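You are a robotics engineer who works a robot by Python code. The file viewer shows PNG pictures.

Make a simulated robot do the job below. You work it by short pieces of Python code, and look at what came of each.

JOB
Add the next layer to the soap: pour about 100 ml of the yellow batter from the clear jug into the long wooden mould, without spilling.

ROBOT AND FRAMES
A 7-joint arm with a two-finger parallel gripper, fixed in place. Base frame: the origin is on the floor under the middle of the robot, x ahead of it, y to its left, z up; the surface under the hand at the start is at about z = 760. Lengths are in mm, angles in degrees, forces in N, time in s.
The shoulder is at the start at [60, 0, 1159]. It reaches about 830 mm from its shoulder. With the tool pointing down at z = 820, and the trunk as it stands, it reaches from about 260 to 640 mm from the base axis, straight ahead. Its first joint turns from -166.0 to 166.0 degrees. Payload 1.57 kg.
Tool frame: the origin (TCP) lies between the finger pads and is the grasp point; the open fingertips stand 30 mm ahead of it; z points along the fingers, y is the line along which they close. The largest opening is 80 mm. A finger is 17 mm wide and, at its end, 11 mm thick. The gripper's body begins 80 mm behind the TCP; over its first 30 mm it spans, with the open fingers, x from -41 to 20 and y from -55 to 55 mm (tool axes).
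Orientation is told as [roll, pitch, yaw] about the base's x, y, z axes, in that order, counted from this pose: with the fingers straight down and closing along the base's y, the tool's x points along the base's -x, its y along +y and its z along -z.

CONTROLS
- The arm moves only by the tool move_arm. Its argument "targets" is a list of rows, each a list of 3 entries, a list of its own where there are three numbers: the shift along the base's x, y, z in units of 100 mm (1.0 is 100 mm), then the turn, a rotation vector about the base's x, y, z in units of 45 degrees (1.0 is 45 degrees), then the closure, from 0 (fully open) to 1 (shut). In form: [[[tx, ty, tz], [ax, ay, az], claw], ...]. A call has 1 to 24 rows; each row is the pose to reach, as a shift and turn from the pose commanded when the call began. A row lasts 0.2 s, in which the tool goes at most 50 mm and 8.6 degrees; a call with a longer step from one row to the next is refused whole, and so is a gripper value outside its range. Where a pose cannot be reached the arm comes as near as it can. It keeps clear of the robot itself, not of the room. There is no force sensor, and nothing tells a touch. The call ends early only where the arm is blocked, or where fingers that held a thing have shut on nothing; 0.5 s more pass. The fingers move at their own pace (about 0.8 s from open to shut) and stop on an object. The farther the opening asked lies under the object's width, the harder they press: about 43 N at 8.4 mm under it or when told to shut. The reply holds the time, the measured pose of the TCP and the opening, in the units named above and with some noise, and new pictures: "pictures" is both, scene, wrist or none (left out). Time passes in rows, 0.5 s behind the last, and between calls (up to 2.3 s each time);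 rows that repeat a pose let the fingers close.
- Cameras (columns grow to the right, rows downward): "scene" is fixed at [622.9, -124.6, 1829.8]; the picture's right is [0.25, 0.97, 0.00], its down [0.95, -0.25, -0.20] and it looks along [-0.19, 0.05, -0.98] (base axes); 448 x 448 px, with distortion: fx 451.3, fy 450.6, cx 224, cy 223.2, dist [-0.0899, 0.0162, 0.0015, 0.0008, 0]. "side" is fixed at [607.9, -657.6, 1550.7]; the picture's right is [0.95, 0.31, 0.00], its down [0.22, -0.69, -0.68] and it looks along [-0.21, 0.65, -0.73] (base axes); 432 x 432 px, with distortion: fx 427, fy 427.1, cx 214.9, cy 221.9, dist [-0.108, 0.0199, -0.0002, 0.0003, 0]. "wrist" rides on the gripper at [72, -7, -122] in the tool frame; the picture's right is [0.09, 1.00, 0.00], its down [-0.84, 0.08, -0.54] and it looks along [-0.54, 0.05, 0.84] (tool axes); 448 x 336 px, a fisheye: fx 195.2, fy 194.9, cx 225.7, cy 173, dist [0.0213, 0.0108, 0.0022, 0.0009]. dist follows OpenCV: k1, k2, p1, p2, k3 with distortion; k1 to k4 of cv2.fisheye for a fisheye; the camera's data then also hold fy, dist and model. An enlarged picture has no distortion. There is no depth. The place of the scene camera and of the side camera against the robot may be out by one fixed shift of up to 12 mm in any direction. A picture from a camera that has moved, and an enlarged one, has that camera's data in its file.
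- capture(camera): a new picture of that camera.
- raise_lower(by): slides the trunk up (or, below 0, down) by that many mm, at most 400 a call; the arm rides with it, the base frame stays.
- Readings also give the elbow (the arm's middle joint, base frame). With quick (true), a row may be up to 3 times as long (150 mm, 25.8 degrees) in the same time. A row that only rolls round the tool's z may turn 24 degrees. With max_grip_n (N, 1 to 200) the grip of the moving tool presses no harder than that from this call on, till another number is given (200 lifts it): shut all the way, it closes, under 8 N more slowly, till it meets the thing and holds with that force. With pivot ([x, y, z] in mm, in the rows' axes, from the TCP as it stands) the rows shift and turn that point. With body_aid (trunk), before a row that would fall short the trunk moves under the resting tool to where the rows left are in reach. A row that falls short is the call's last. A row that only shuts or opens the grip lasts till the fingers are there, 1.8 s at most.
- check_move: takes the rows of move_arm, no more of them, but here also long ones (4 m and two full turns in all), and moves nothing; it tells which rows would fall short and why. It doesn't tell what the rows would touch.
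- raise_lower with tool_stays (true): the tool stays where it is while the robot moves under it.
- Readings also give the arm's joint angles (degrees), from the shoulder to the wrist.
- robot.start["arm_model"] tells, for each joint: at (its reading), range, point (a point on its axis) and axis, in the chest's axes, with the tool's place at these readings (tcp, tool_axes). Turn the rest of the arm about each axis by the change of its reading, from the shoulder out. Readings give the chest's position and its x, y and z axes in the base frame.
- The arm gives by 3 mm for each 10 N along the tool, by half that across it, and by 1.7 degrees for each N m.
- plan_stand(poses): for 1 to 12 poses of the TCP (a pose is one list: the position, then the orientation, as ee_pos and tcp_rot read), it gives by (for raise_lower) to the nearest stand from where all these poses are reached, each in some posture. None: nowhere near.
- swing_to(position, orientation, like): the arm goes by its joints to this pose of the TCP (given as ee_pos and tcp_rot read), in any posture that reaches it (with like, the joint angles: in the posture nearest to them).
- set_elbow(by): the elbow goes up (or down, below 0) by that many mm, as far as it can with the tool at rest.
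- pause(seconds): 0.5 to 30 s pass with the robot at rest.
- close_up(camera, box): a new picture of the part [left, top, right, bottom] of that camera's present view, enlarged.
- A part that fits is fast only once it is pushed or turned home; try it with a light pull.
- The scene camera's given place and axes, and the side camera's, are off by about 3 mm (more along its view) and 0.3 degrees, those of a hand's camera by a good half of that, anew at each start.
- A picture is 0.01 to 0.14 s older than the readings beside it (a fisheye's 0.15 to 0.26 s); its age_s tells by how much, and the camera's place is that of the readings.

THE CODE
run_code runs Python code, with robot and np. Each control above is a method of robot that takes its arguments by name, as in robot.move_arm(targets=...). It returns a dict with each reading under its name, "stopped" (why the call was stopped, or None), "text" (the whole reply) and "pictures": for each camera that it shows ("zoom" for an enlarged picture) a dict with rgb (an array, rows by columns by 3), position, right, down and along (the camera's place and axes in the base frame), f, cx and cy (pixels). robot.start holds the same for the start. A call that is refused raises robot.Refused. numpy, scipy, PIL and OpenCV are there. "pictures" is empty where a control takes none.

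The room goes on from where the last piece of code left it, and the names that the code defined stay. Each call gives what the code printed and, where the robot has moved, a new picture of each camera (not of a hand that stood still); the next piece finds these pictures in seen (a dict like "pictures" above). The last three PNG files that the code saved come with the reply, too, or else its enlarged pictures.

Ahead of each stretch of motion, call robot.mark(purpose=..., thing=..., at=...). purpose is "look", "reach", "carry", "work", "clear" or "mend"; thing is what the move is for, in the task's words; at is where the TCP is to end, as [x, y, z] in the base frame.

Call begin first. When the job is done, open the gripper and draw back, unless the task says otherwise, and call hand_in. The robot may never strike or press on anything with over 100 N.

Request:
begin()

```text
The code runs in /workdir/runs/start0.
clock: 0.0
ee_pos: [349.4, 101.5, 1151.6]
tcp_rot: [0.0, 0.1, 0.1]
grip_width: 80.0
joint angles: [45.1, 111.5, -60.8, 114.5, -57.3, 105.2, -100.5]
elbow: [271.2, -174.3, 1280.8]
trunk travel left (down, up): [-534.0, 456.0]
chest position: [-0.5, -0.1, 1158.9]
chest axes: [[1.0, 0.0, 0.0], [0.0, 1.0, 0.0], [0.0, 0.0, 1.0]]
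at 0 s; pictures: scene, wrist, side
```

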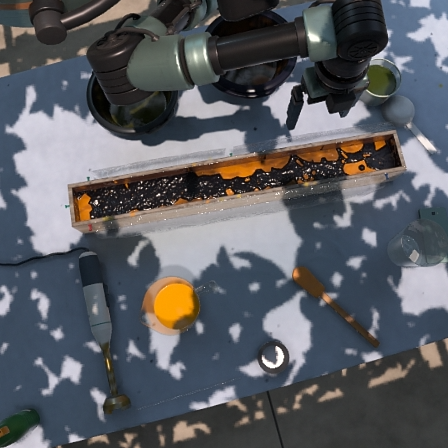

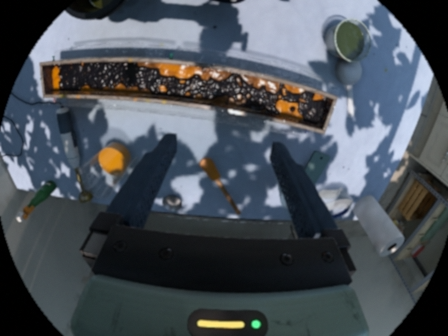

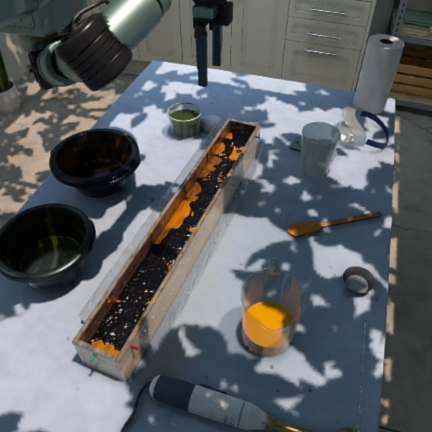

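```python
print({k:(v if k!='pictures' else None) for k,v in robot.start.items()})
for k,p in robot.start['pictures'].items():
    print(k,{a:b for a,b in p.items() if a!='rgb'})
from PIL import Image
z1=robot.close_up(camera='scene',box=[130,260,225,355])
z2=robot.close_up(camera='side',box=[215,250,330,365])
z3=robot.close_up(camera='wrist',box=[70,125,160,205])
for i,z in enumerate([z1,z2,z3]):
    p=z['pictures']['zoom']
    print({a:b for a,b in p.items() if a!='rgb'}, p['rgb'].shape)
    print(z['text'])
```

```text
{'stopped': None, 'text': 'clock: 0.0\nee_pos: [349.4, 101.5, 1151.6]\ntcp_rot: [0.0, 0.1, 0.1]\ngrip_width: 80.0\njoint angles: [45.1, 111.5, -60.8, 114.5, -57.3, 105.2, -100.5]\nelbow: [271.2, -174.3, 1280.8]\ntrunk travel left (down, up): [-534.0, 456.0]\nchest position: [-0.5, -0.1, 1158.9]\nchest axes: [[1.0, 0.0, 0.0], [0.0, 1.0, 0.0], [0.0, 0.0, 1.0]]', 'clock': 0.0, 'ee_pos': [349.4, 101.5, 1151.6], 'tcp_rot': [0.0, 0.1, 0.1], 'grip_width': 80.0, 'joint angles': [45.1, 111.5, -60.8, 114.5, -57.3, 105.2, -100.5], 'elbow': [271.2, -174.3, 1280.8], 'trunk travel left (down, up)': [-534.0, 456.0], 'chest position': [-0.5, -0.1, 1158.9], 'chest axes': [[1.0, 0.0, 0.0], [0.0, 1.0, 0.0], [0.0, 0.0, 1.0]], 'pictures': None, 'arm_model': {'at': [45.09, 111.5, -60.78, 114.45, -57.3, 105.2, -100.53], 'range': [[-164.0, 164.0], [-66.0, 124.0], [-147.0, 147.0], [2.0, 147.0], [-164.0, 164.0], [-115.0, 115.0], [-172.0, 172.0]], 'point': [[60.0, 0.0, 90.0], [60.0, 0.0, 0.0], [119.1, -59.3, 33.0], [271.9, -175.2, 123.7], [313.0, -92.9, 164.6], [348.9, 100.7, 218.0], [348.9, 100.6, 148.0]], 'axis': [[0.0, 0.0, -1.0], [-0.7082, -0.706, 0.0], [0.6569, -0.6589, 0.3666], [-0.5716, -0.1181, 0.812], [0.1757, 0.949, 0.2617], [-0.9833, 0.1821, -0.0002], [0.0001, -0.0006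, -1.0]], 'slides': [False, False, False, False, False, False, False], 'tcp': [348.9, 100.5, -7.0], 'tool_axes': [[-1.0, -0.0007, -0.0001], [-0.0007, 1.0, -0.0006], [0.0001, -0.0006, -1.0]]}}
scene {'position': array([ 622.9, -124.6, 1829.8]), 'right': array([0.2518, 0.9678, 0.    ]), 'down': array([ 0.9489, -0.2469, -0.1964]), 'along': array([-0.1901,  0.0495, -0.9805]), 'f': 451.3, 'cx': 224.0, 'cy': 223.2, 'fy': 450.6, 'dist': array([-0.0899,  0.0162,  0.0015,  0.0008,  0.    ]), 'model': 'radial', 'age_s': 0.115}
wrist {'position': array([ 278.1,   93.9, 1274.8]), 'right': array([-0.092 ,  0.9958, -0.0012]), 'down': array([0.8372, 0.078 , 0.5414]), 'along': array([ 0.5392,  0.0487, -0.8407]), 'f': 195.2, 'cx': 225.7, 'cy': 173.0, 'fy': 194.9, 'dist': array([0.0213, 0.0108, 0.0022, 0.0009]), 'model': 'fisheye', 'age_s': 0.175}
side {'position': array([ 607.9, -657.6, 1550.7]), 'right': array([0.9522, 0.3056, 0.    ]), 'down': array([ 0.223 , -0.6948, -0.6838]), 'along': array([-0.209 ,  0.651 , -0.7297]), 'f': 427.0, 'cx': 214.9, 'cy': 221.9, 'fy': 427.1, 'dist': array([-0.108 ,  0.0199, -0.0002,  0.0003,  0.    ]), 'model': 'radial', 'age_s': 0.122}
{'position': array([ 622.9, -124.6, 1829.8]), 'right': array([0.2518, 0.9678, 0.    ]), 'down': array([ 0.9489, -0.2469, -0.1964]), 'along': array([-0.1901,  0.0495, -0.9805]), 'f': 2094.9, 'cx': 442.2, 'cy': -171.3, 'age_s': 0.115} (448, 448, 3)
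4.64 times; it has an f, cx and cy of its own
{'position': array([ 607.9, -657.6, 1550.7]), 'right': array([0.9522, 0.3056, 0.    ]), 'down': array([ 0.223 , -0.6948, -0.6838]), 'along': array([-0.209 ,  0.651 , -0.7297]), 'f': 1564.0, 'cx': 0.7, 'cy': -103.0, 'age_s': 0.122} (432, 432, 3)
3.66 times; it has an f, cx and cy of its own
{'position': array([ 278.1,   93.9, 1274.8]), 'right': array([-0.092 ,  0.9958, -0.0012]), 'down': array([0.8372, 0.078 , 0.5414]), 'along': array([ 0.5392,  0.0487, -0.8407]), 'f': 666.6, 'cx': 680.6, 'cy': 259.8, 'age_s': 0.175} (448, 448, 3)
3.41 times; it has an f, cx and cy of its own
at 0 s; pictures: 002_zoom.png, 003_zoom.png, 004_zoom.png
```

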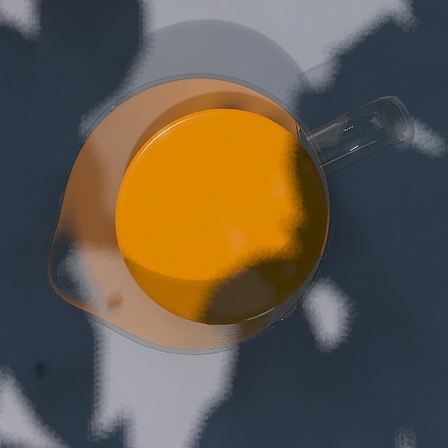

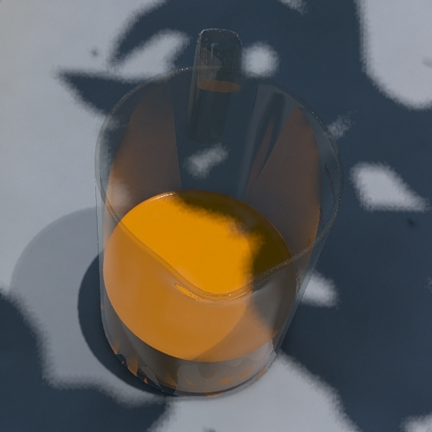

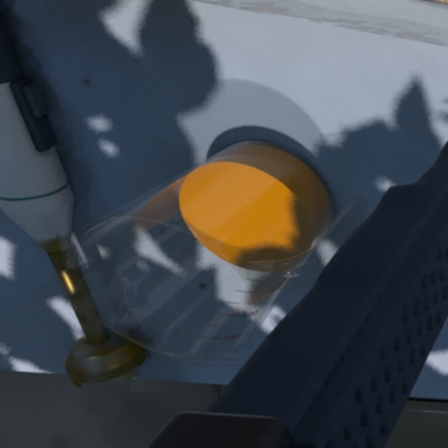

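```python
import cv2
from PIL import Image, ImageDraw
def ray(p,u,v):
    d=p.get('dist')
    fy=p.get('fy',p['f'])
    K=np.array([[p['f'],0,p['cx']],[0,fy,p['cy']],[0,0,1.]])
    if d is not None:
        pt=np.array([[[u,v]]],float)
        if p.get('model')=='fisheye': x,y=cv2.fisheye.undistortPoints(pt,K,np.array(d))[0,0]
        else: x,y=cv2.undistortPoints(pt,K,np.array(d))[0,0]
    else:
        x=(u-p['cx'])/p['f']; y=(v-p['cy'])/fy
    r=np.array(p['right'])*x+np.array(p['down'])*y+np.array(p['along'])
    return np.array(p['position'],float), r/np.linalg.norm(r)
def atz(p,u,v,z):
    o,r=ray(p,u,v); return o+r*(z-o[2])/r[2]
def proj(p,P):
    P=np.atleast_2d(np.array(P,float))-np.array(p['position'])
    R=np.array([p['right'],p['down'],p['along']])
    C=P@np.linalg.inv(R)
    d=p.get('dist'); fy=p.get('fy',p['f'])
    K=np.array([[p['f'],0,p['cx']],[0,fy,p['cy']],[0,0,1.]])
    if d is None:
        return np.c_[C[:,0]/C[:,2]*p['f']+p['cx'],C[:,1]/C[:,2]*fy+p['cy']]
    if p.get('model')=='fisheye':
        return cv2.fisheye.projectPoints(C[None],np.zeros(3),np.zeros(3),K,np.array(d))[0][0]
    return cv2.projectPoints(C,np.zeros(3),np.zeros(3),K,np.array(d))[0][:,0]
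def tri(*obs):
    A=np.zeros((3,3));b=np.zeros(3);rs=[]
    for p,u,v in obs:
        o,r=ray(p,u,v);M=np.eye(3)-np.outer(r,r);A+=M;b+=M@o;rs.append((o,M))
    X=np.linalg.solve(A,b)
    return X.round(1),[round(float(np.linalg.norm(M@(X-o))),1) for o,M in rs]
def zoom(cam,box):
    return robot.close_up(camera=cam,box=box)['pictures']['zoom']
def show(p,name,s=2,gamma=1.0,curves=(),grid=False):
    im=p['rgb'].astype(float)/255
    im=(im**gamma*255).astype(np.uint8)
    I=Image.fromarray(im).resize((im.shape[1]*s,im.shape[0]*s),Image.BICUBIC)
    D=ImageDraw.Draw(I)
    for c in curves:
        q=(proj(p,c)+0.5)*s
        if len(q)==1: D.ellipse([q[0,0]-3,q[0,1]-3,q[0,0]+3,q[0,1]+3],outline=(255,0,0))
        else: D.line([tuple(x) for x in q],fill=(0,255,0),width=1)
    if grid:
        for t in range(0,im.shape[1],50):
            D.line([((t+.5)*s,0),((t+.5)*s,8)],fill=(255,255,0));D.text((t*s+2,8),str(t),fill=(255,255,0))
        for t in range(0,im.shape[0],50):
            D.line([(0,(t+.5)*s),(8,(t+.5)*s)],fill=(255,255,0));D.text((10,t*s),str(t),fill=(255,255,0))
    I.save(name)
Z1,Z2,Z3=[z['pictures']['zoom'] for z in (z1,z2,z3)]
show(Z1,'a.png',2,0.6,grid=True);show(Z2,'b.png',2,0.6,grid=True);show(Z3,'c.png',2,0.6,grid=True)
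```

```text
at 0 s; pictures: a.png, b.png, c.png
```

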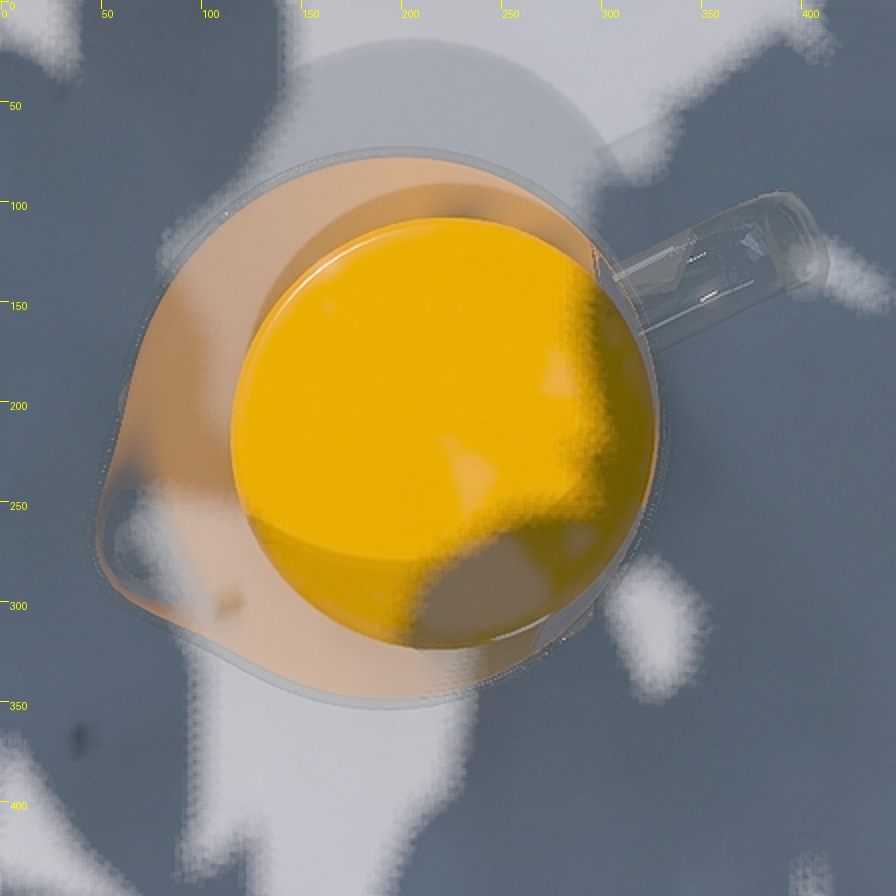

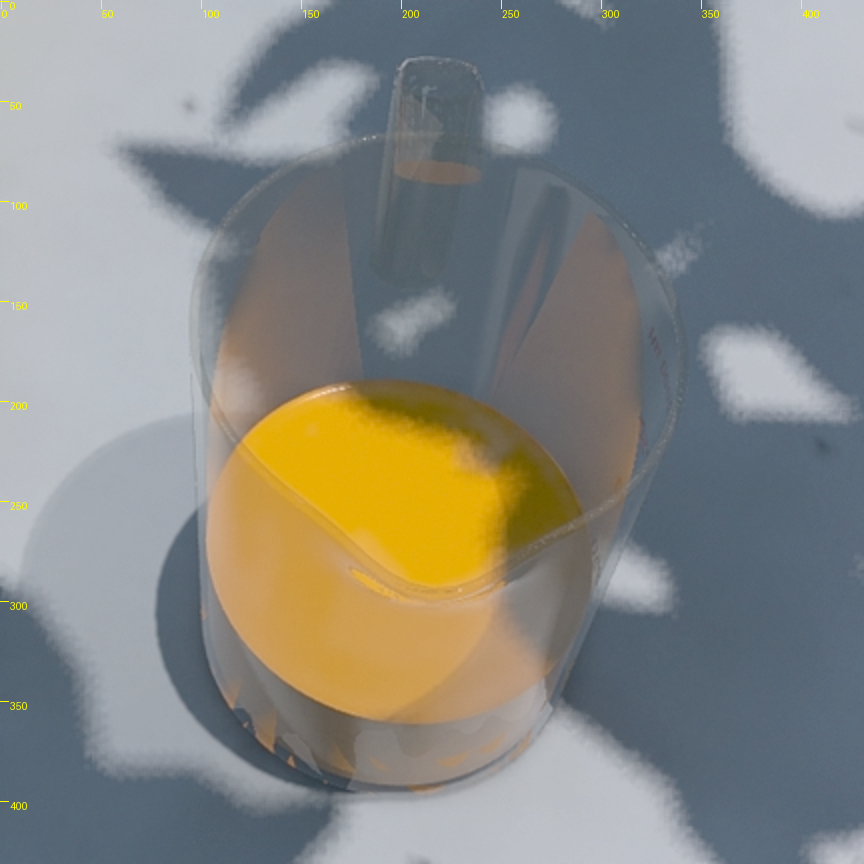

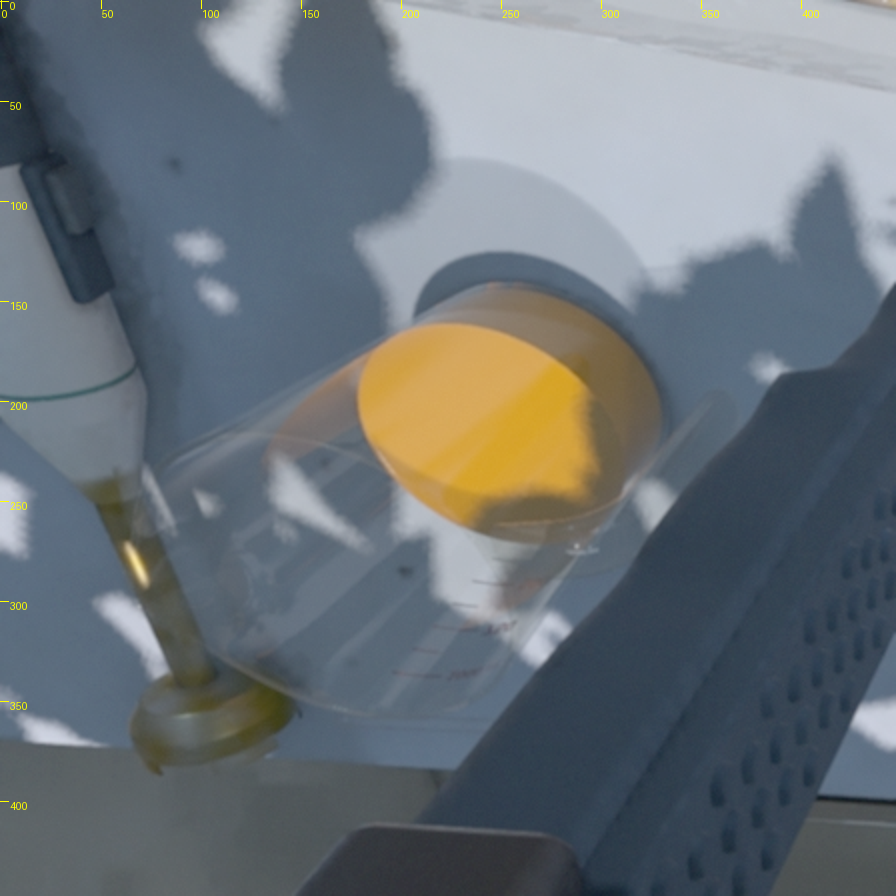

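```python
from scipy.optimize import least_squares
def h(L): return [((u)/2-0.25,(v)/2-0.25) for u,v in L]
liq1=h([(231,440),(450,218),(655,435),(440,648),(300,285),(295,590),(590,585),(560,250)])
liq2=h([(207,540),(385,380),(420,724),(246,440),(270,668),(530,440),(585,520),(520,694)])
liq3=h([(358,395),(450,323),(540,542),(395,480),(470,528),(580,380),(621,460),(380,343)])
rim1=h([(395,146),(385,711),(668,440),(220,210),(560,205),(570,638),(640,300),(300,163),(640,543)])
rim2=h([(190,320),(685,365),(410,130),(250,188),(580,180),(650,255),(320,148),(660,458),(215,420)])
def fitc(obs,x0):
    def res(x):
        r=[]
        for p,L in obs:
            for u,v in L:
                P=atz(p,u,v,x[2]); r.append(np.hypot(P[0]-x[0],P[1]-x[1])-x[3])
        return r
    s=least_squares(res,x0); return s.x.round(1),np.round(s.fun,1)
print(fitc([(Z1,liq1),(Z2,liq2)],[580,-240,800,50]))
print(fitc([(Z1,liq1),(Z3,liq3)],[580,-240,800,50]))
print(fitc([(Z2,liq2),(Z3,liq3)],[580,-240,800,50]))
print(fitc([(Z1,rim1),(Z2,rim2)],[580,-240,900,60]))
print('spout',tri((Z1,52,286),(Z2,219,301)))
print('handle',tri((Z1,405,113),(Z2,220,29)))
M1=zoom('scene',[55,165,135,245]);M2=zoom('scene',[340,115,420,195]);M3=zoom('side',[60,305,150,395]);M4=zoom('side',[200,105,280,185])
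M5=zoom('wrist',[30,45,100,115]);M6=zoom('wrist',[280,75,350,145])
def multi(L,name,**k):
    ims=[]
    for p in L:
        show(p,'tmp.jpg.bmp',**k);ims.append(Image.open('tmp.jpg.bmp').copy())
    W=sum(i.width for i in ims);H=max(i.height for i in ims);O=Image.new('RGB',(W,H));x=0
    for i in ims:O.paste(i,(x,0));x+=i.width
    O.save(name)
multi([M1,M2],'a.png',s=2,gamma=.7,grid=True);multi([M3,M4],'b.png',s=2,gamma=.7,grid=True);multi([M5,M6],'c.png',s=2,gamma=.7,grid=True)
```

```text
(array([ 580.3, -223. ,  807.9,   50.7]), array([ 0.2, -0.8,  0.2,  0.9, -1.9,  0.7,  0.7, -0.4,  1.3,  0.9, -0.2,
        0.8,  0.5, -1.1, -0.7, -1. ]))
(array([ 577.4, -228. ,  803.9,   51.2]), array([-5.1, -2.2,  5.1,  2.3, -6.8, -1.7,  5.1,  1.1,  4.8,  3.8, -5. ,
        2.5, -2.5, -1.2, -6. ,  5.8]))
(array([ 574.5, -226.1,  809.3,   50.6]), array([-4.9,  1.5, -0.2, -3.6, -4.1,  3.9,  5.4,  2.3,  3.2,  4.1, -5.4,
        0.5, -3.9,  0.5, -4.2,  5. ]))
(array([ 579.9, -223.9,  911.2,   59.8]), array([-1.1,  1.5,  0.6, -1.1, -1.4,  1. , -0.3, -1. ,  0.6,  0.8, -1.5,
        0.9,  1.3, -0. , -1.7,  0.8, -0.6,  1.1]))
spout (array([ 595.3, -291.4,  905.2]), [0.6, 0.6])
handle (array([ 561. , -125.7,  891.3]), [0.6, 0.6])
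at 0 s; pictures: a.png, b.png, c.png
```

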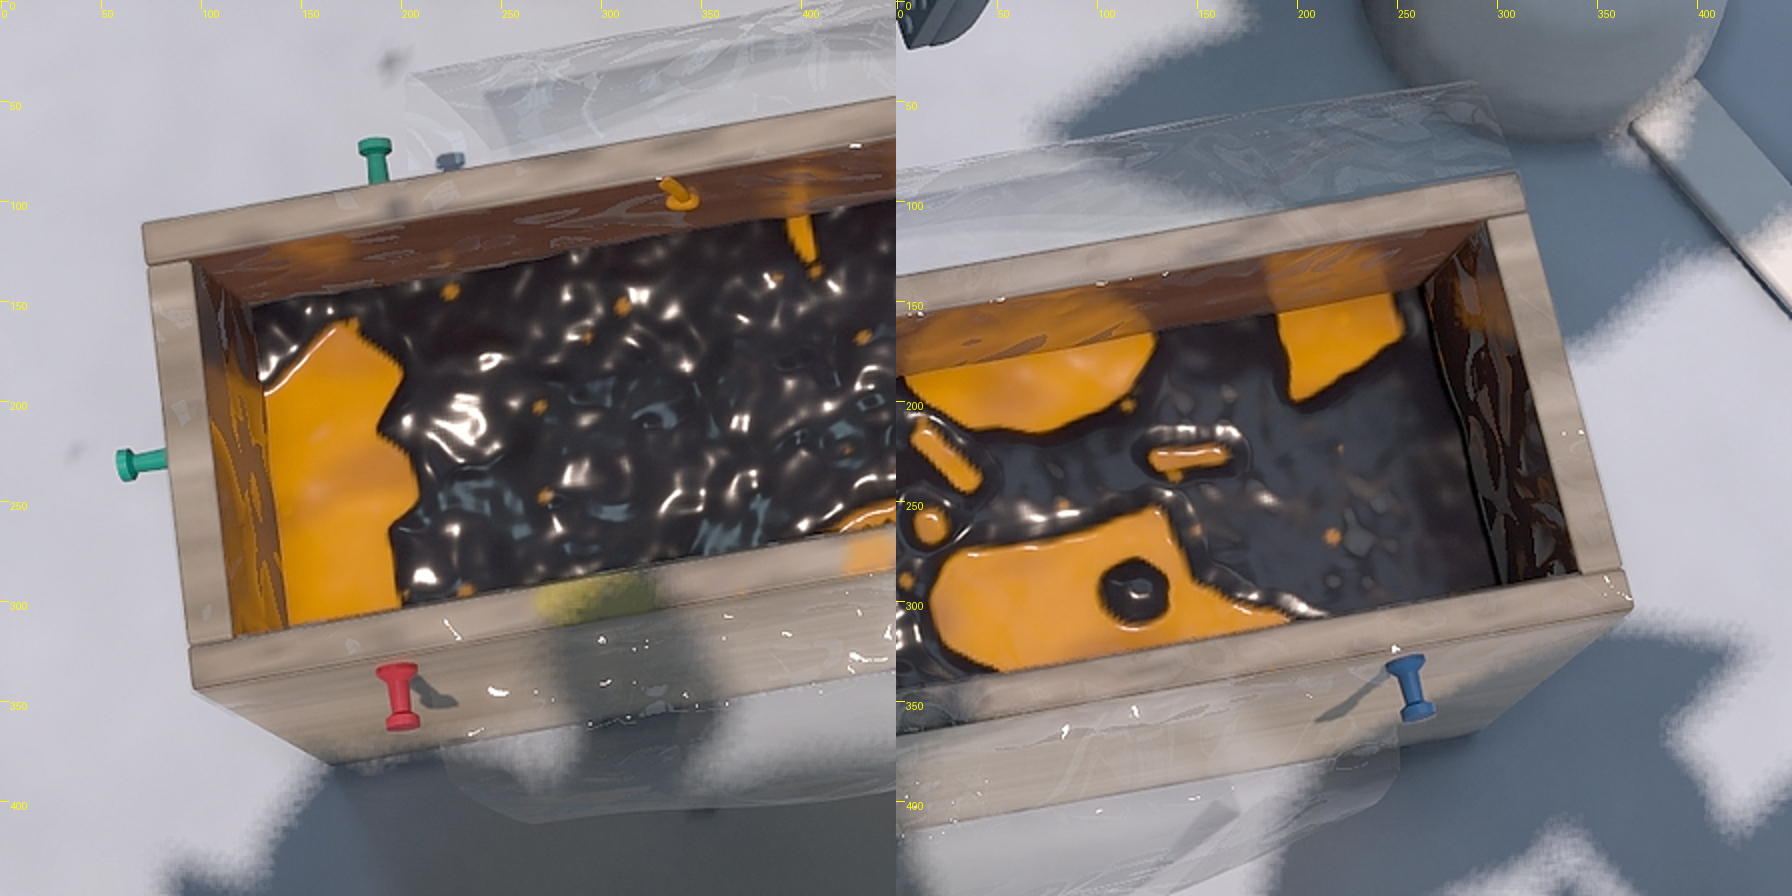

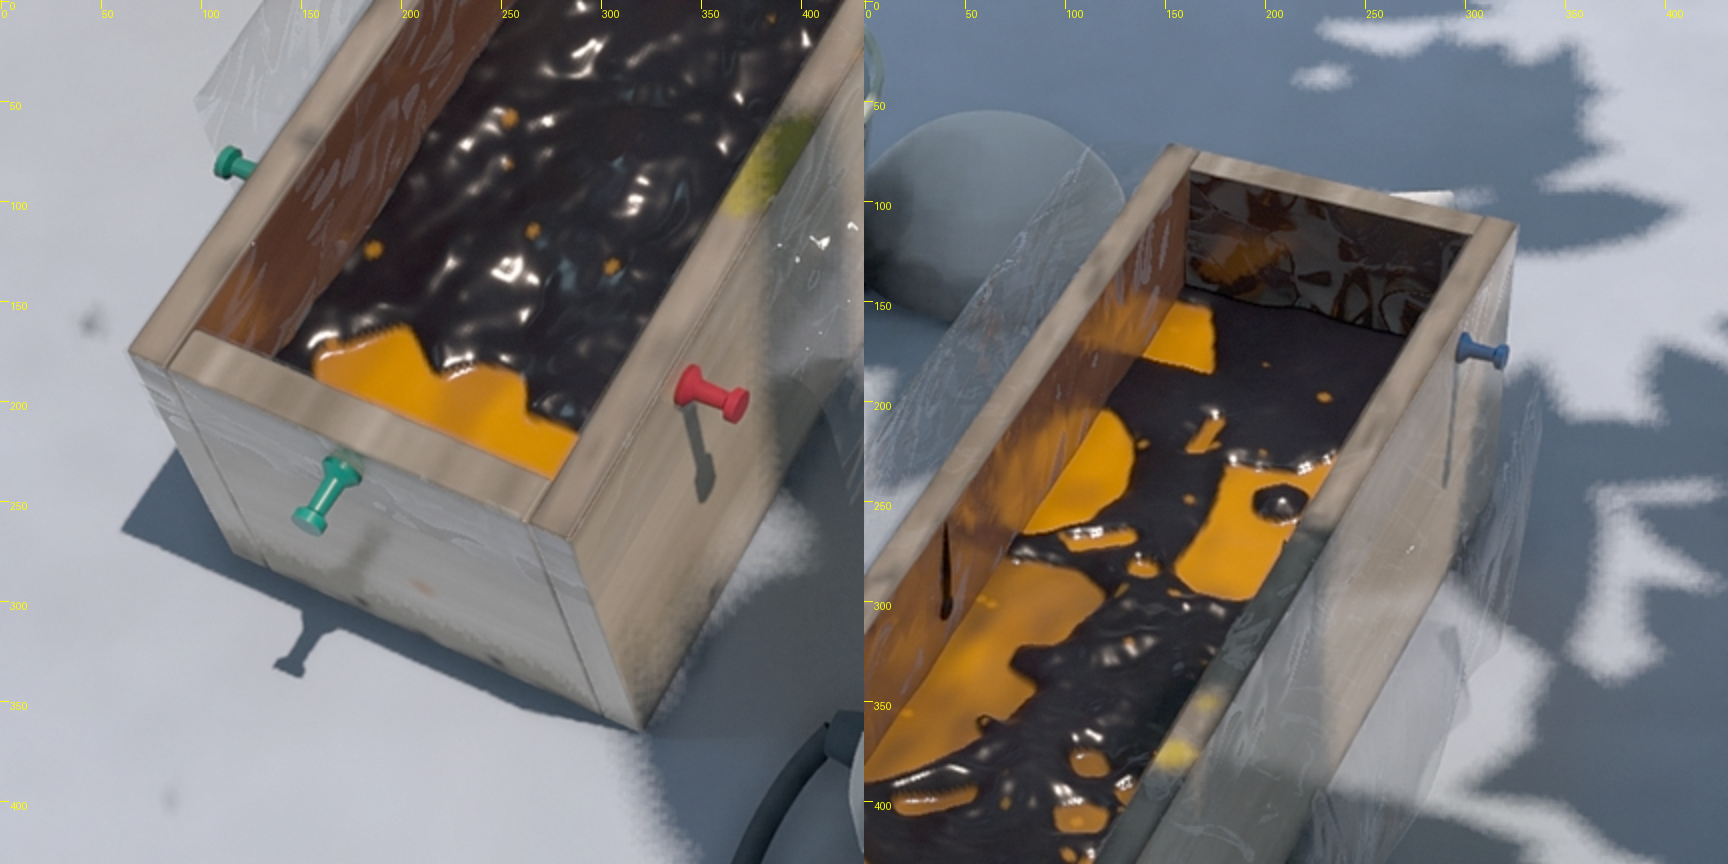

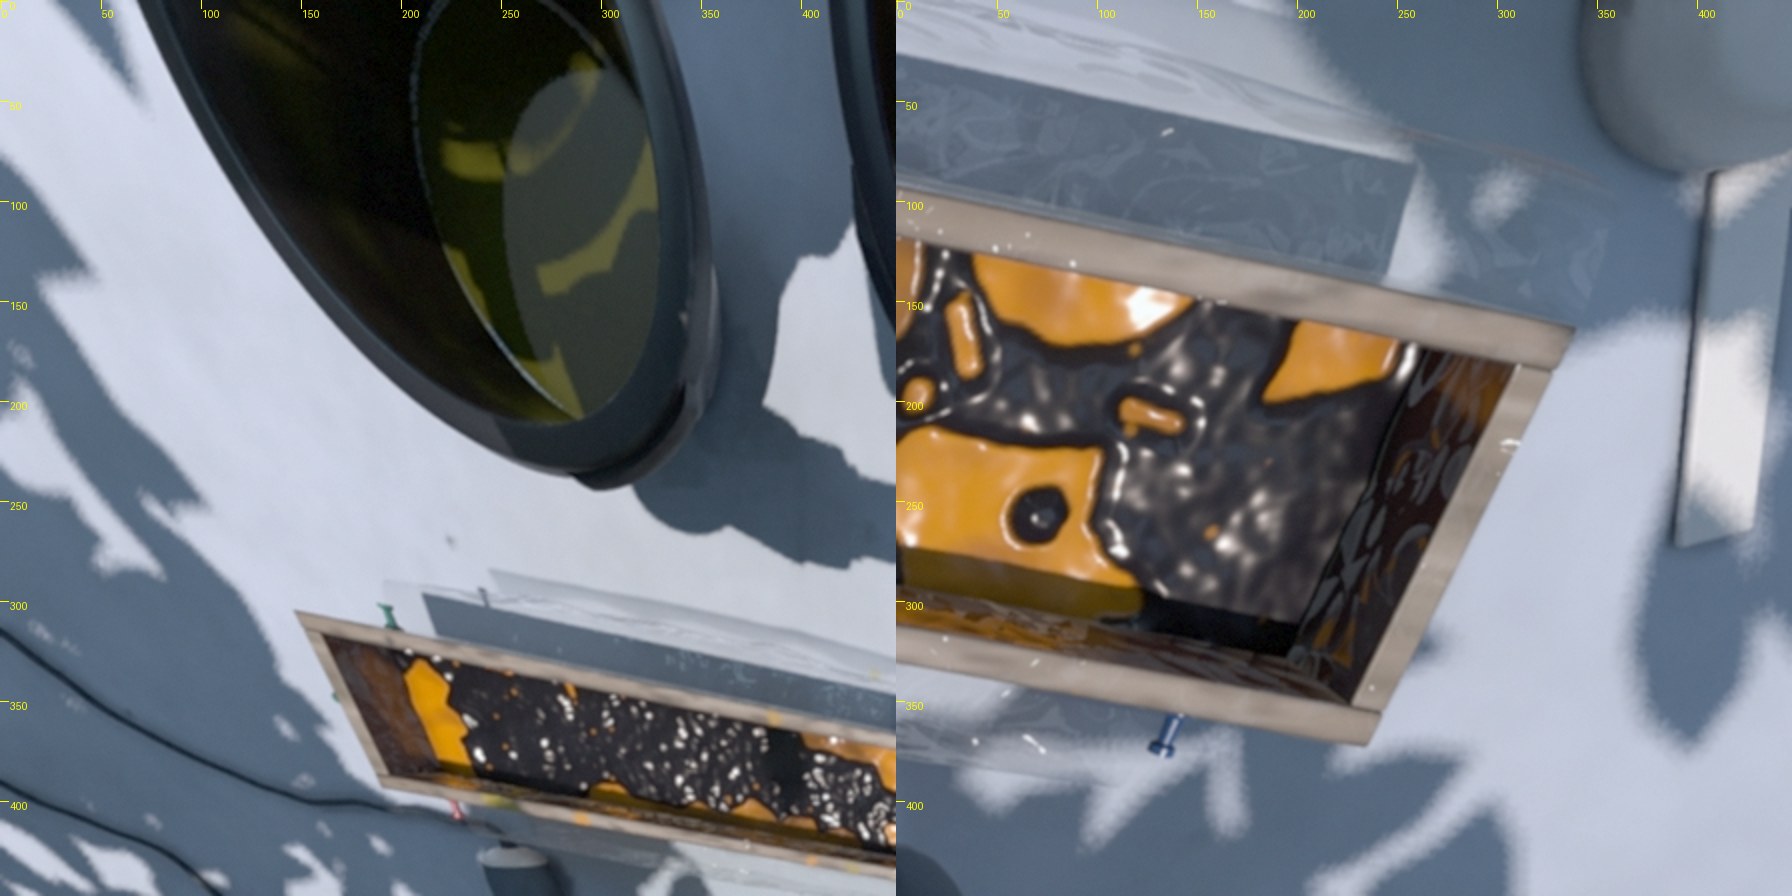

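```python
def hh(u,v,off=0): return ((u-off)/2-0.25,v/2-0.25)
pts={
'A':[(M1,*hh(142,223)),(M3,*hh(128,352)),(M5,*hh(295,610))],
'B':[(M1,*hh(193,688)),(M3,*hh(573,541)),(M5,*hh(384,787))],
'C':[(M2,*hh(1517,172,896)),(M4,*hh(1170,143,864)),(M6,*hh(1575,329,896))],
'D':[(M2,*hh(1634,607,896)),(M4,*hh(1518,225,864)),(M6,*hh(1366,745,896))],
'dot':[(M2,*hh(1333,537,896)),(M4,*hh(1324,398,864)),(M6,*hh(1211,532,896))],
'dot2':[(M2,*hh(1128,405,896)),(M4,*hh(1143,443,864)),(M6,*hh(1135,350,896))],
'dot3':[(M1,*hh(450,291)),(M3,*hh(374,250)),(M5,*hh(456,665))],
'dot4':[(M1,*hh(545,496)),(M3,*hh(612,267)),(M5,*hh(509,746))],
'spot':[(M1,*hh(391,62)),None,(M5,*hh(451,541))],
'foot':[(M1,*hh(330,766)),(M3,*hh(642,731)),None],
'Ai':[(M1,*hh(192,260)),(M3,*hh(195,328)),(M5,*hh(323,633))],
'Bi':[(M1,*hh(232,637)),(M3,*hh(552,482)),(M5,*hh(393,772))],
'Ci':[(M2,*hh(1487,220,896)),(M4,*hh(1190,168,864)),(M6,*hh(1517,366,896))],
'Di':[(M2,*hh(1579,572,896)),(M4,*hh(1469,236,864)),(M6,*hh(1349,705,896))],
}
for k,o in pts.items():
    print(k, tri(*[x for x in o[:2] if x]) if o[1] else None, tri(*[x for x in o if x]))
def res(s):
    r=[]
    for k,o in pts.items():
        if o[1] is None or o[2] is None: continue
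        X,_=tri(o[0],o[1]); oo,rr=ray(*o[2]); d=X+s-oo; r+=list(d-rr*(d@rr))
    return r
s=least_squares(res,[0,0,0.],diff_step=None);print(s.x,np.round(s.fun,1).reshape(-1,3))
```

```text
A (array([ 256.1, -397.1,  856.1]), [1.6, 1.6]) (array([ 253. , -397.4,  854.3]), [3.8, 1.0, 4.2])
B (array([ 354.9, -405.1,  855.5]), [1.3, 1.3]) (array([ 351.5, -405.8,  853.1]), [3.8, 1.9, 5.1])
C (array([319. , 369.2, 856.4]), [0.3, 0.3]) (array([317.2, 366.8, 854.1]), [3.4, 3.9, 7.1])
D (array([417.7, 361.8, 855.4]), [0.5, 0.5]) (array([416. , 359.9, 852.2]), [3.2, 4.3, 7.3])
dot (array([377.4, 321.9, 817.9]), [0.0, 0.0]) (array([375.7, 318.9, 816.3]), [3.7, 3.6, 7.2])
dot2 (array([337. , 287.8, 818. ]), [0.0, 0.0]) (array([335.3, 284.5, 817.4]), [3.8, 3.3, 6.9])
dot3 (array([ 273.2, -346.9,  817.8]), [1.5, 1.5]) (array([ 271. , -347.5,  817.7]), [3.6, 0.7, 4.1])
dot4 (array([ 322.7, -336. ,  819.3]), [1.5, 1.5]) (array([ 319.3, -336.3,  816.5]), [4.0, 1.6, 4.8])
spot None (array([ 196.4, -362. ,  764.9]), [4.0, 4.0])
foot (array([ 354.6, -405. ,  766.4]), [1.9, 1.9]) (array([ 354.6, -405. ,  766.4]), [1.9, 1.9])
Ai (array([ 266.1, -388.7,  856.1]), [1.9, 1.9]) (array([ 263. , -388.9,  853.6]), [4.0, 1.0, 4.0])
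Bi (array([ 346. , -395.7,  855.2]), [1.6, 1.6]) (array([ 341.8, -396.1,  850.8]), [4.6, 2.2, 5.6])
Ci (array([327.6, 359.5, 856.3]), [0.2, 0.2]) (array([325.8, 357.1, 854. ]), [3.3, 3.8, 6.9])
Di (array([406.9, 353.3, 855. ]), [0.1, 0.1]) (array([405.5, 350.7, 852.9]), [3.5, 3.6, 6.8])
[-6.1595586  -7.35505937 -6.45174787] [[ 1.3  0.2 -0.3]
 [ 1.3  0.4 -0.2]
 [-1.2 -0.1 -0.1]
 [-1.2  0.4 -0.1]
 [-1.3  0.3 -0.1]
 [-0.9 -0.1 -0.2]
 [-0.1  0.9 -0.9]
 [ 1.4 -0.8  0.9]
 [ 1.1 -0.4  0.4]
 [ 2.9 -0.8  1.4]
 [-1.2 -0.2 -0.2]
 [-2.2  0.3 -0.5]]
at 0 s; pictures: none, as the robot has not moved
```

```python
SH=np.array([-6.2,-7.3,-6.4])
def fix(p):
    q=dict(p);q['position']=np.array(p['position'])+SH;return q
H1=fix(zoom('scene',[180,268,225,313]));H2=fix(zoom('side',[248,252,298,302]));H3=zoom('wrist',[90,150,150,200])
def enh(p,clip=4):
    q=dict(p);lab=cv2.cvtColor(p['rgb'],cv2.COLOR_RGB2LAB);lab[...,0]=cv2.createCLAHE(clip,(3,3)).apply(lab[...,0]);q['rgb']=cv2.cvtColor(lab,cv2.COLOR_LAB2RGB);return q
show(enh(H1),'a.png',grid=True);show(enh(H2),'b.png',grid=True);show(enh(H3),'c.png',grid=True)
print(H1['f'],H2['f'],H3['f'])
```

```text
4454.1 3643.9 1071.7
at 0 s; pictures: a.png, b.png, c.png
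```

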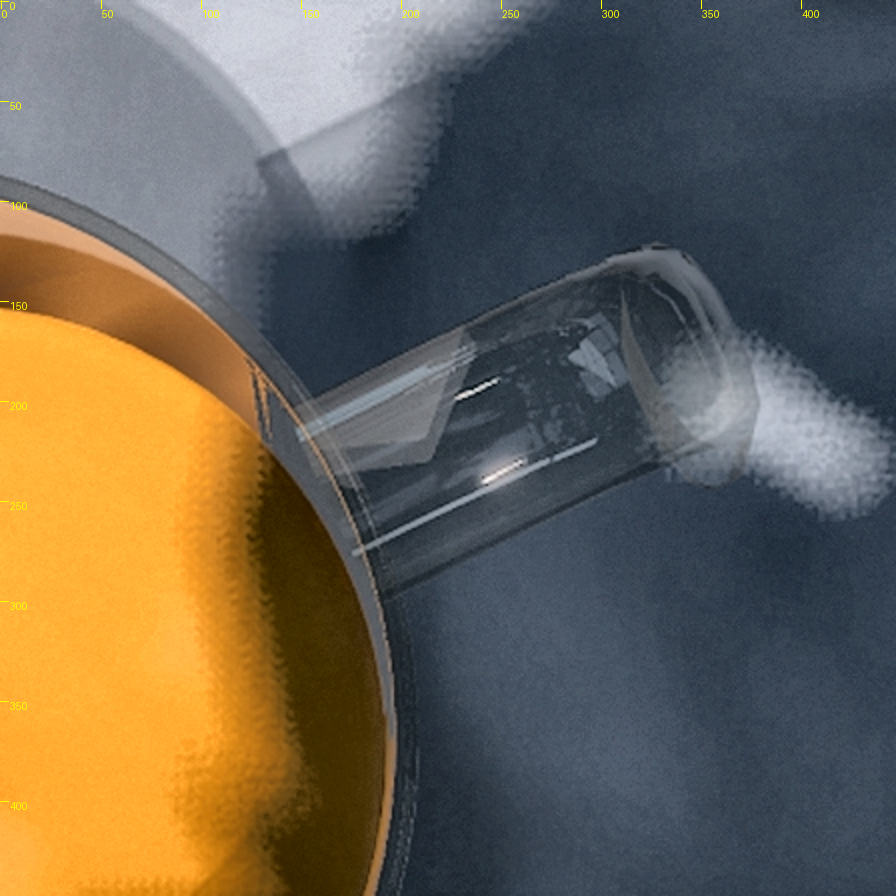

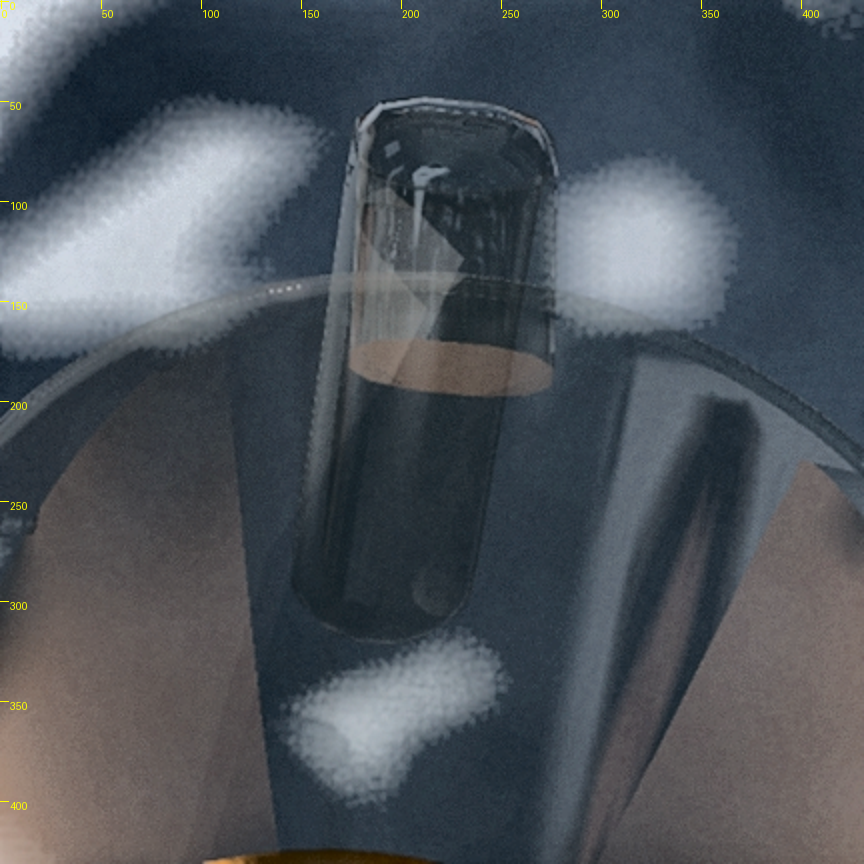

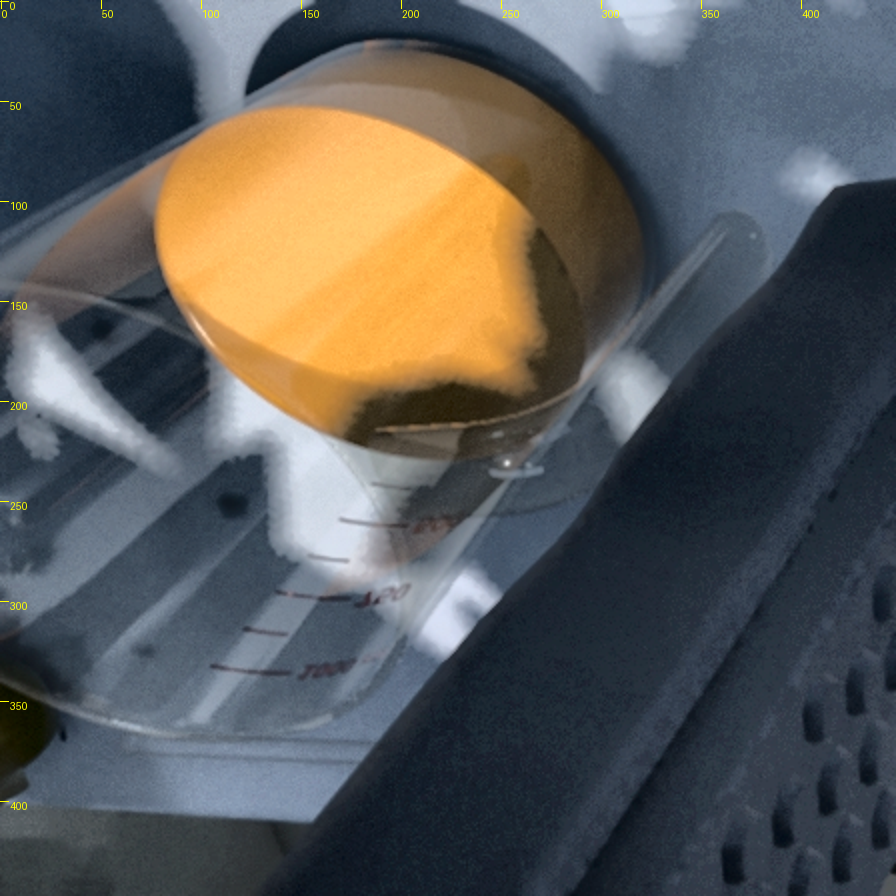

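```python
Z1f,Z2f=fix(Z1),fix(Z2)
print(fitc([(Z1f,liq1),(Z2f,liq2),(Z3,liq3)],[580,-240,800,50]))
print(fitc([(Z1f,rim1),(Z2f,rim2)],[580,-240,900,60]))
# handle edges in scene at z=882
e1=[atz(H1,*hh(*q),882) for q in [(315,401),(600,265)]];e2=[atz(H1,*hh(*q),882) for q in [(388,598),(660,468)]]
print(np.round(e1,1),np.round(e2,1))
for e in (e1,e2):
    d=e[1]-e[0];print(np.degrees(np.arctan2(d[1],d[0])))
print('end',atz(H1,*hh(738,320),875))
print('spout',tri((Z1f,52,286),(Z2f,219,301)))
print('handle bottom',tri((H2,*hh(380,600)),(H3,*hh(740,235))))
JC=np.array([574,-230.7,760.]);ang=np.radians(101.5)
ub=np.array([np.cos(ang),np.sin(ang),0]);un=np.array([ub[1],-ub[0],0])
def jf(P): d=np.array(P)-JC;return np.round([d@ub,d@un,d[2]],1)
def onr(p,u,v,r):
    o,d=ray(p,u,v);t=(r-(o-JC)@ub)/(d@ub);return o+t*d
print('attach',[jf(onr(H2,*hh(*q),58)) for q in [(350,360),(553,378),(452,341),(450,394)]])
print('top outer',[jf(onr(H2,*hh(458,100),r)) for r in (95,98,100)])
print('bottom',[jf(onr(H2,*hh(378,640),r)) for r in (85,88,91)])
print([jf(x) for x in e1+e2],jf(atz(H1,*hh(738,320),875)),jf(tri((Z1f,52,286),(Z2f,219,301))[0]))
# scale marks on the wall
def oncone(p,u,v,far=True,rf=lambda z:49.6+z*(60-49.6)/145):
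    o,d=ray(p,u,v);ts=np.arange(100,1400,.1);P=o+ts[:,None]*d-JC;f=np.hypot(P[:,0],P[:,1])-rf(P[:,2]);i=np.where(f<0)[0];return (P[i[-1 if far else 0]]+JC) if len(i) else None
for n,q in [('1000',(250,671)),('875',(266,632)),('750',(312,596)),('625',(329,558)),('500',(373,523)),('375',(392,487))]:
    print(n,jf(oncone(H3,*hh(*q))))
bot3=h([(410,48),(500,70),(580,130),(630,200),(643,260)])
for z in (762,764,766):
    print(z,[np.hypot(*(atz(H3,u,v,z)-JC)[:2]).round(1) for u,v in bot3])
print([np.hypot(*(atz(Z2f,u,v,761)-JC)[:2]).round(1) for u,v in h([(390,800),(290,775),(500,775),(550,730),(235,725)])])
```

```text
(array([ 573.8, -231.5,  804.1,   50.6]), array([-1.3, -0.8,  1.6,  0.8, -2.9, -0.4,  1.7,  0.4,  1. ,  0.4,  0.1,
        0.3,  0.5, -1.2, -0.6, -0.6,  0.8,  0.5, -0.6,  1.2, -0.6, -0.1,
       -1.6,  1.3]))
(array([ 573.7, -231.2,  904.8,   59.8]), array([-1.1,  1.5,  0.6, -1.1, -1.4,  1. , -0.3, -1. ,  0.6,  0.8, -1.5,
        0.9,  1.3, -0. , -1.7,  0.8, -0.6,  1.1]))
[[ 552.4 -175.7  882. ]
 [ 546.2 -143.4  882. ]] [[ 574.1 -173.2  882. ]
 [ 568.3 -142.5  882. ]]
100.85852583619496
100.7806283271729
end [ 554.98556779 -130.74027353  875.        ]
spout (array([ 589.1, -298.7,  898.8]), [0.6, 0.6])
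handle bottom (array([ 554.7, -141.2,  795.9]), [1.0, 1.0])
attach [array([ 58. , -11.5, 129.8]), array([ 58. ,  10.8, 129.8]), array([ 58. ,  -0.8, 134.9]), array([ 58. ,  -0. , 125.2])]
top outer [array([ 95. ,  -0.3, 131.1]), array([9.800e+01, 1.000e-01, 1.274e+02]), array([100. ,   0.3, 124.9])]
bottom [array([85. , -0.3, 37.6]), array([88. ,  0. , 33.2]), array([91. ,  0.4, 28.9])]
[array([ 58.2, -10.2, 122. ]), array([ 91.1,  -9.8, 122. ]), array([ 56.3,  11.6, 122. ]), array([ 87.6,  12. , 122. ])] [101.7   1.3 115. ] [-69.6   1.2 138.8]
1000 [-14.   56.7 122.7]
875 [-17.1  54.9 109.9]
750 [-13.6  54.8  96.2]
625 [-16.5  53.   82.6]
500 [-13.1  52.9  68.2]
375 [-15.3  51.2  54. ]
762 [np.float64(48.1), np.float64(47.8), np.float64(45.9), np.float64(45.9), np.float64(46.0)]
764 [np.float64(49.0), np.float64(49.2), np.float64(47.4), np.float64(47.2), np.float64(46.8)]
766 [np.float64(49.9), np.float64(50.6), np.float64(49.0), np.float64(48.5), np.float64(47.7)]
[np.float64(51.5), np.float64(53.5), np.float64(51.3), np.float64(51.4), np.float64(53.2)]
at 0 s; pictures: none, as the robot has not moved
```

```python
from scipy.spatial.transform import Rotation as Rot, Slerp
R0=np.array([[-1,0,0],[0,1,0],[0,0,-1.]])
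def rpy2R(a): return Rot.from_euler('xyz',a,degrees=True).as_matrix()@R0
def R2rpy(R): return Rot.from_matrix(R@R0.T).as_euler('xyz',degrees=True)
def rv(ax,deg): return Rot.from_rotvec(np.array(ax,float)/np.linalg.norm(ax)*np.radians(deg)).as_matrix()
JC=np.array([573.8,-231.2,760.]);ang=np.radians(100.8)
ub=np.array([np.cos(ang),np.sin(ang),0]);un=np.array([ub[1],-ub[0],0]);ez=np.array([0,0,1.])
RJ0=np.c_[-ub,np.cross(ez,-ub),ez]   # jug frame: x to spout
def graspR(al,opt):
    z=-ez*np.cos(np.radians(al))-ub*np.sin(np.radians(al));y=un*(1 if opt==1 else -1);return np.c_[np.cross(y,z),y,z]
cur=dict(p=np.array(robot.start['ee_pos']),R=rpy2R(robot.start['tcp_rot']))
def rows(poses,claw):
    out=[]
    for i,(p,R) in enumerate(poses):
        c=claw[i] if hasattr(claw,'__len__') else claw
        out.append([list((p-cur['p'])/100),list(np.degrees(Rot.from_matrix(R@cur['R'].T).as_rotvec())/45),float(c)])
    return out
md=np.array([361-300,349+399.5,0]);md/=np.linalg.norm(md)
def mline(y): return np.array([300+(y+399.5)*md[0]/md[1],y,0])
RJm=np.c_[-md,np.cross(ez,-md),ez]
LIP=np.array([69,0,139.])
for al in (30,40):
  for opt in (1,2):
    Rg=graspR(al,opt);pg=JC+ub*94+ez*95
    tj=RJ0.T@(pg-JC);Rj=RJ0.T@Rg
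    def pose(lip,th):
        R=RJm@rv([0,1,0],th);o=lip-R@LIP;return o+R@tj,R@Rj
    P=[(pg-Rg[:,2]*90,Rg),(pg,Rg),(pg+ez*120,Rg),pose(mline(-230)+ez*1020,0),pose(mline(-230)+ez*950,55),pose(mline(-200)+ez*910,72),pose(mline(0)+ez*910,72)]
    r=robot.check_move(targets=rows(P,0));print(al,opt,r['text']);print({k:v for k,v in r.items() if k not in('text','pictures')})
    print([np.round(p[0]) for p in P])
```

```text
30 1 every row is in reach
{'stopped': None, 'every row is in reach': ''}
[array([548., -95., 933.]), array([ 556., -139.,  855.]), array([ 556., -139.,  975.]), array([327., -68., 976.]), array([ 324., -101., 1058.]), array([ 324., -108., 1051.]), array([ 340.,   92., 1051.])]
30 2 would fall short: row 1, 2, 3, 4, 5, 6, 7 (row 1: joint 6, 7 at its end (1 is at the shoulder); short by 169.0 mm and 50.0 degrees; another posture of the arm reaches the last pose; with body_aid the robot looks for a place from which the rows are in reach)
{'stopped': None, 'would fall short': 'row 1, 2, 3, 4, 5, 6, 7 (row 1: joint 6, 7 at its end (1 is at the shoulder); short by 169.0 mm and 50.0 degrees; another posture of the arm reaches the last pose; with body_aid the robot looks for a place from which the rows are in reach)'}
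[array([548., -95., 933.]), array([ 556., -139.,  855.]), array([ 556., -139.,  975.]), array([327., -68., 976.]), array([ 324., -101., 1058.]), array([ 324., -108., 1051.]), array([ 340.,   92., 1051.])]
40 1 every row is in reach
{'stopped': None, 'every row is in reach': ''}
[array([545., -82., 924.]), array([ 556., -139.,  855.]), array([ 556., -139.,  975.]), array([327., -68., 976.]), array([ 324., -101., 1058.]), array([ 324., -108., 1051.]), array([ 340.,   92., 1051.])]
40 2 would fall short: row 1, 2, 3, 4, 5, 6, 7 (row 1: joint 6, 7 at its end (1 is at the shoulder); short by 161.0 mm and 49.0 degrees; another posture of the arm reaches the last pose; with body_aid the robot looks for a place from which the rows are in reach)
{'stopped': None, 'would fall short': 'row 1, 2, 3, 4, 5, 6, 7 (row 1: joint 6, 7 at its end (1 is at the shoulder); short by 161.0 mm and 49.0 degrees; another posture of the arm reaches the last pose; with body_aid the robot looks for a place from which the rows are in reach)'}
[array([545., -82., 924.]), array([ 556., -139.,  855.]), array([ 556., -139.,  975.]), array([327., -68., 976.]), array([ 324., -101., 1058.]), array([ 324., -108., 1051.]), array([ 340.,   92., 1051.])]
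at 0 s; pictures: scene, wrist, side
```

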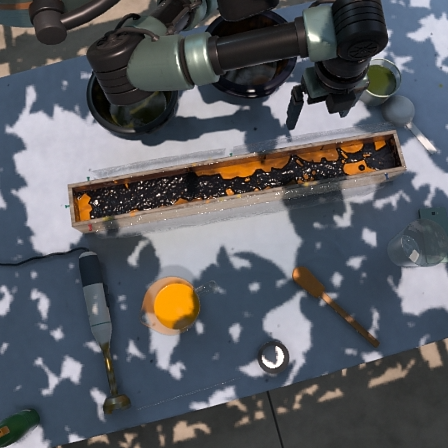

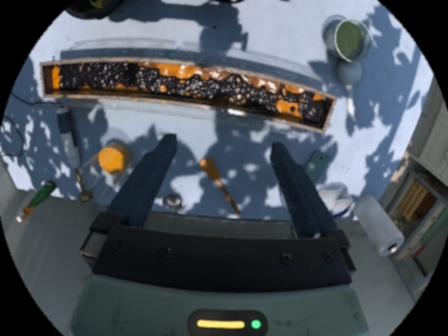

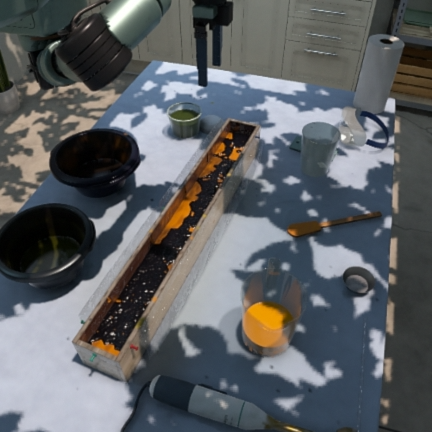

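```python
def ease(t): return t*t*(3-2*t)
def slerp(Ra,Rb,s): return Rot.from_rotvec(Rot.from_matrix(Rb@Ra.T).as_rotvec()*s).as_matrix()@Ra
def line(p,R,n): return [(cur['p']+(p-cur['p'])*ease(i/n),slerp(cur['R'],R,ease(i/n))) for i in range(1,n+1)]
last=None
def go(P,claw,**k):
    global last
    r=robot.move_arm(targets=rows(P,claw),**k);last=r
    cur['p'],cur['R']=P[-1][0].copy(),P[-1][1].copy()
    print(r['text']);print('cmd',cur['p'].round(1),R2rpy(cur['R']).round(1),'stopped',r['stopped'])
    return r
AL=32
Rg=graspR(AL,1);pg=JC+ub*94+ez*95
pre=pg-Rg[:,2]*85
robot.mark(purpose='reach',thing='clear jug',at=[float(x) for x in pg])
n=16
r=go(line(pre,Rg,n),[0.35*ease(i/n) for i in range(1,n+1)])
```

```text
clock: 3.9
ee_pos: [547.1, -95.5, 926.5]
tcp_rot: [0.0, -32.0, -79.3]
grip_width: 51.6
joint angles: [40.2, 99.3, -106.8, 90.0, -105.6, 93.4, -50.6]
elbow: [306.8, -170.7, 1197.7]
joints allow a turn about the tool's z of: [230.0, -120.0]
trunk travel left (down, up): [-534.0, 456.0]
chest position: [-0.5, -0.1, 1158.5]
chest axes: [[1.0, 0.0, 0.0], [0.0, 1.0, -0.0001], [0.0, 0.0001, 1.0]]
cmd [547.7 -94.6 927.1] [ -0.  -32.  -79.2] stopped None
at 4 s; pictures: scene, wrist, side
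```

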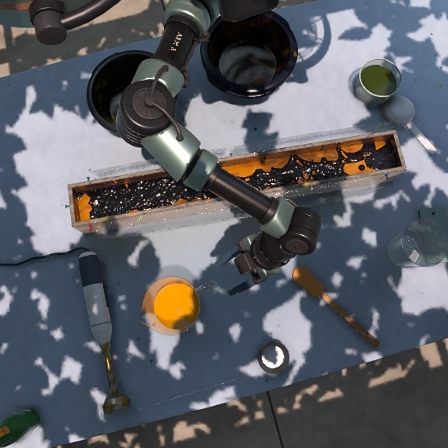

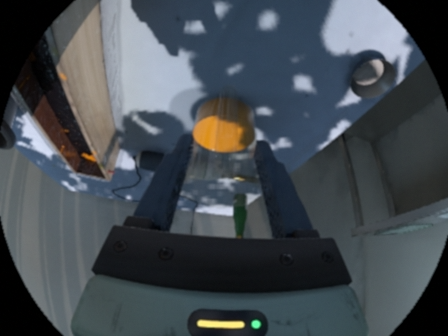

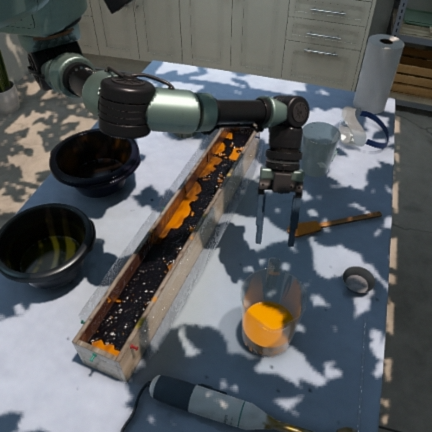

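```python
W1=zoom('wrist',[165,80,285,200]);S1=fix(zoom('side',[220,160,340,280]));C1=fix(zoom('scene',[180,230,280,330]))
def circ(r,z,n=72): t=np.linspace(0,2*np.pi,n);return np.c_[r*np.cos(t),r*np.sin(t),np.full(n,z)]
def tojw(P,o=None,R=None): return np.array(P,float)@(RJ0 if R is None else R).T+(JC if o is None else o)
hl=[np.array([[-58,s,130],[-88,s,126],[-96,s,116],[-91,s,36]]) for s in (-11,11)]
cv=[tojw(c) for c in [circ(50.6,43),circ(59.8,145),circ(50,0)]+hl]
show(enh(W1,2),'a.png',grid=True);show(W1,'b.png',gamma=.7,curves=cv)
pm=np.array(last['ee_pos']);Rm=rpy2R(last['tcp_rot'])
fg=[np.array([[8.5,s,-60],[8.5,s,30],[-8.5,s,30],[-8.5,s,-60]])@Rm.T+pm for s in (-25.8,25.8)]
multi([S1,C1],'c.png',s=2,gamma=.7,curves=cv+fg)
```

```text
at 4 s; pictures: a.png, b.png, c.png
```

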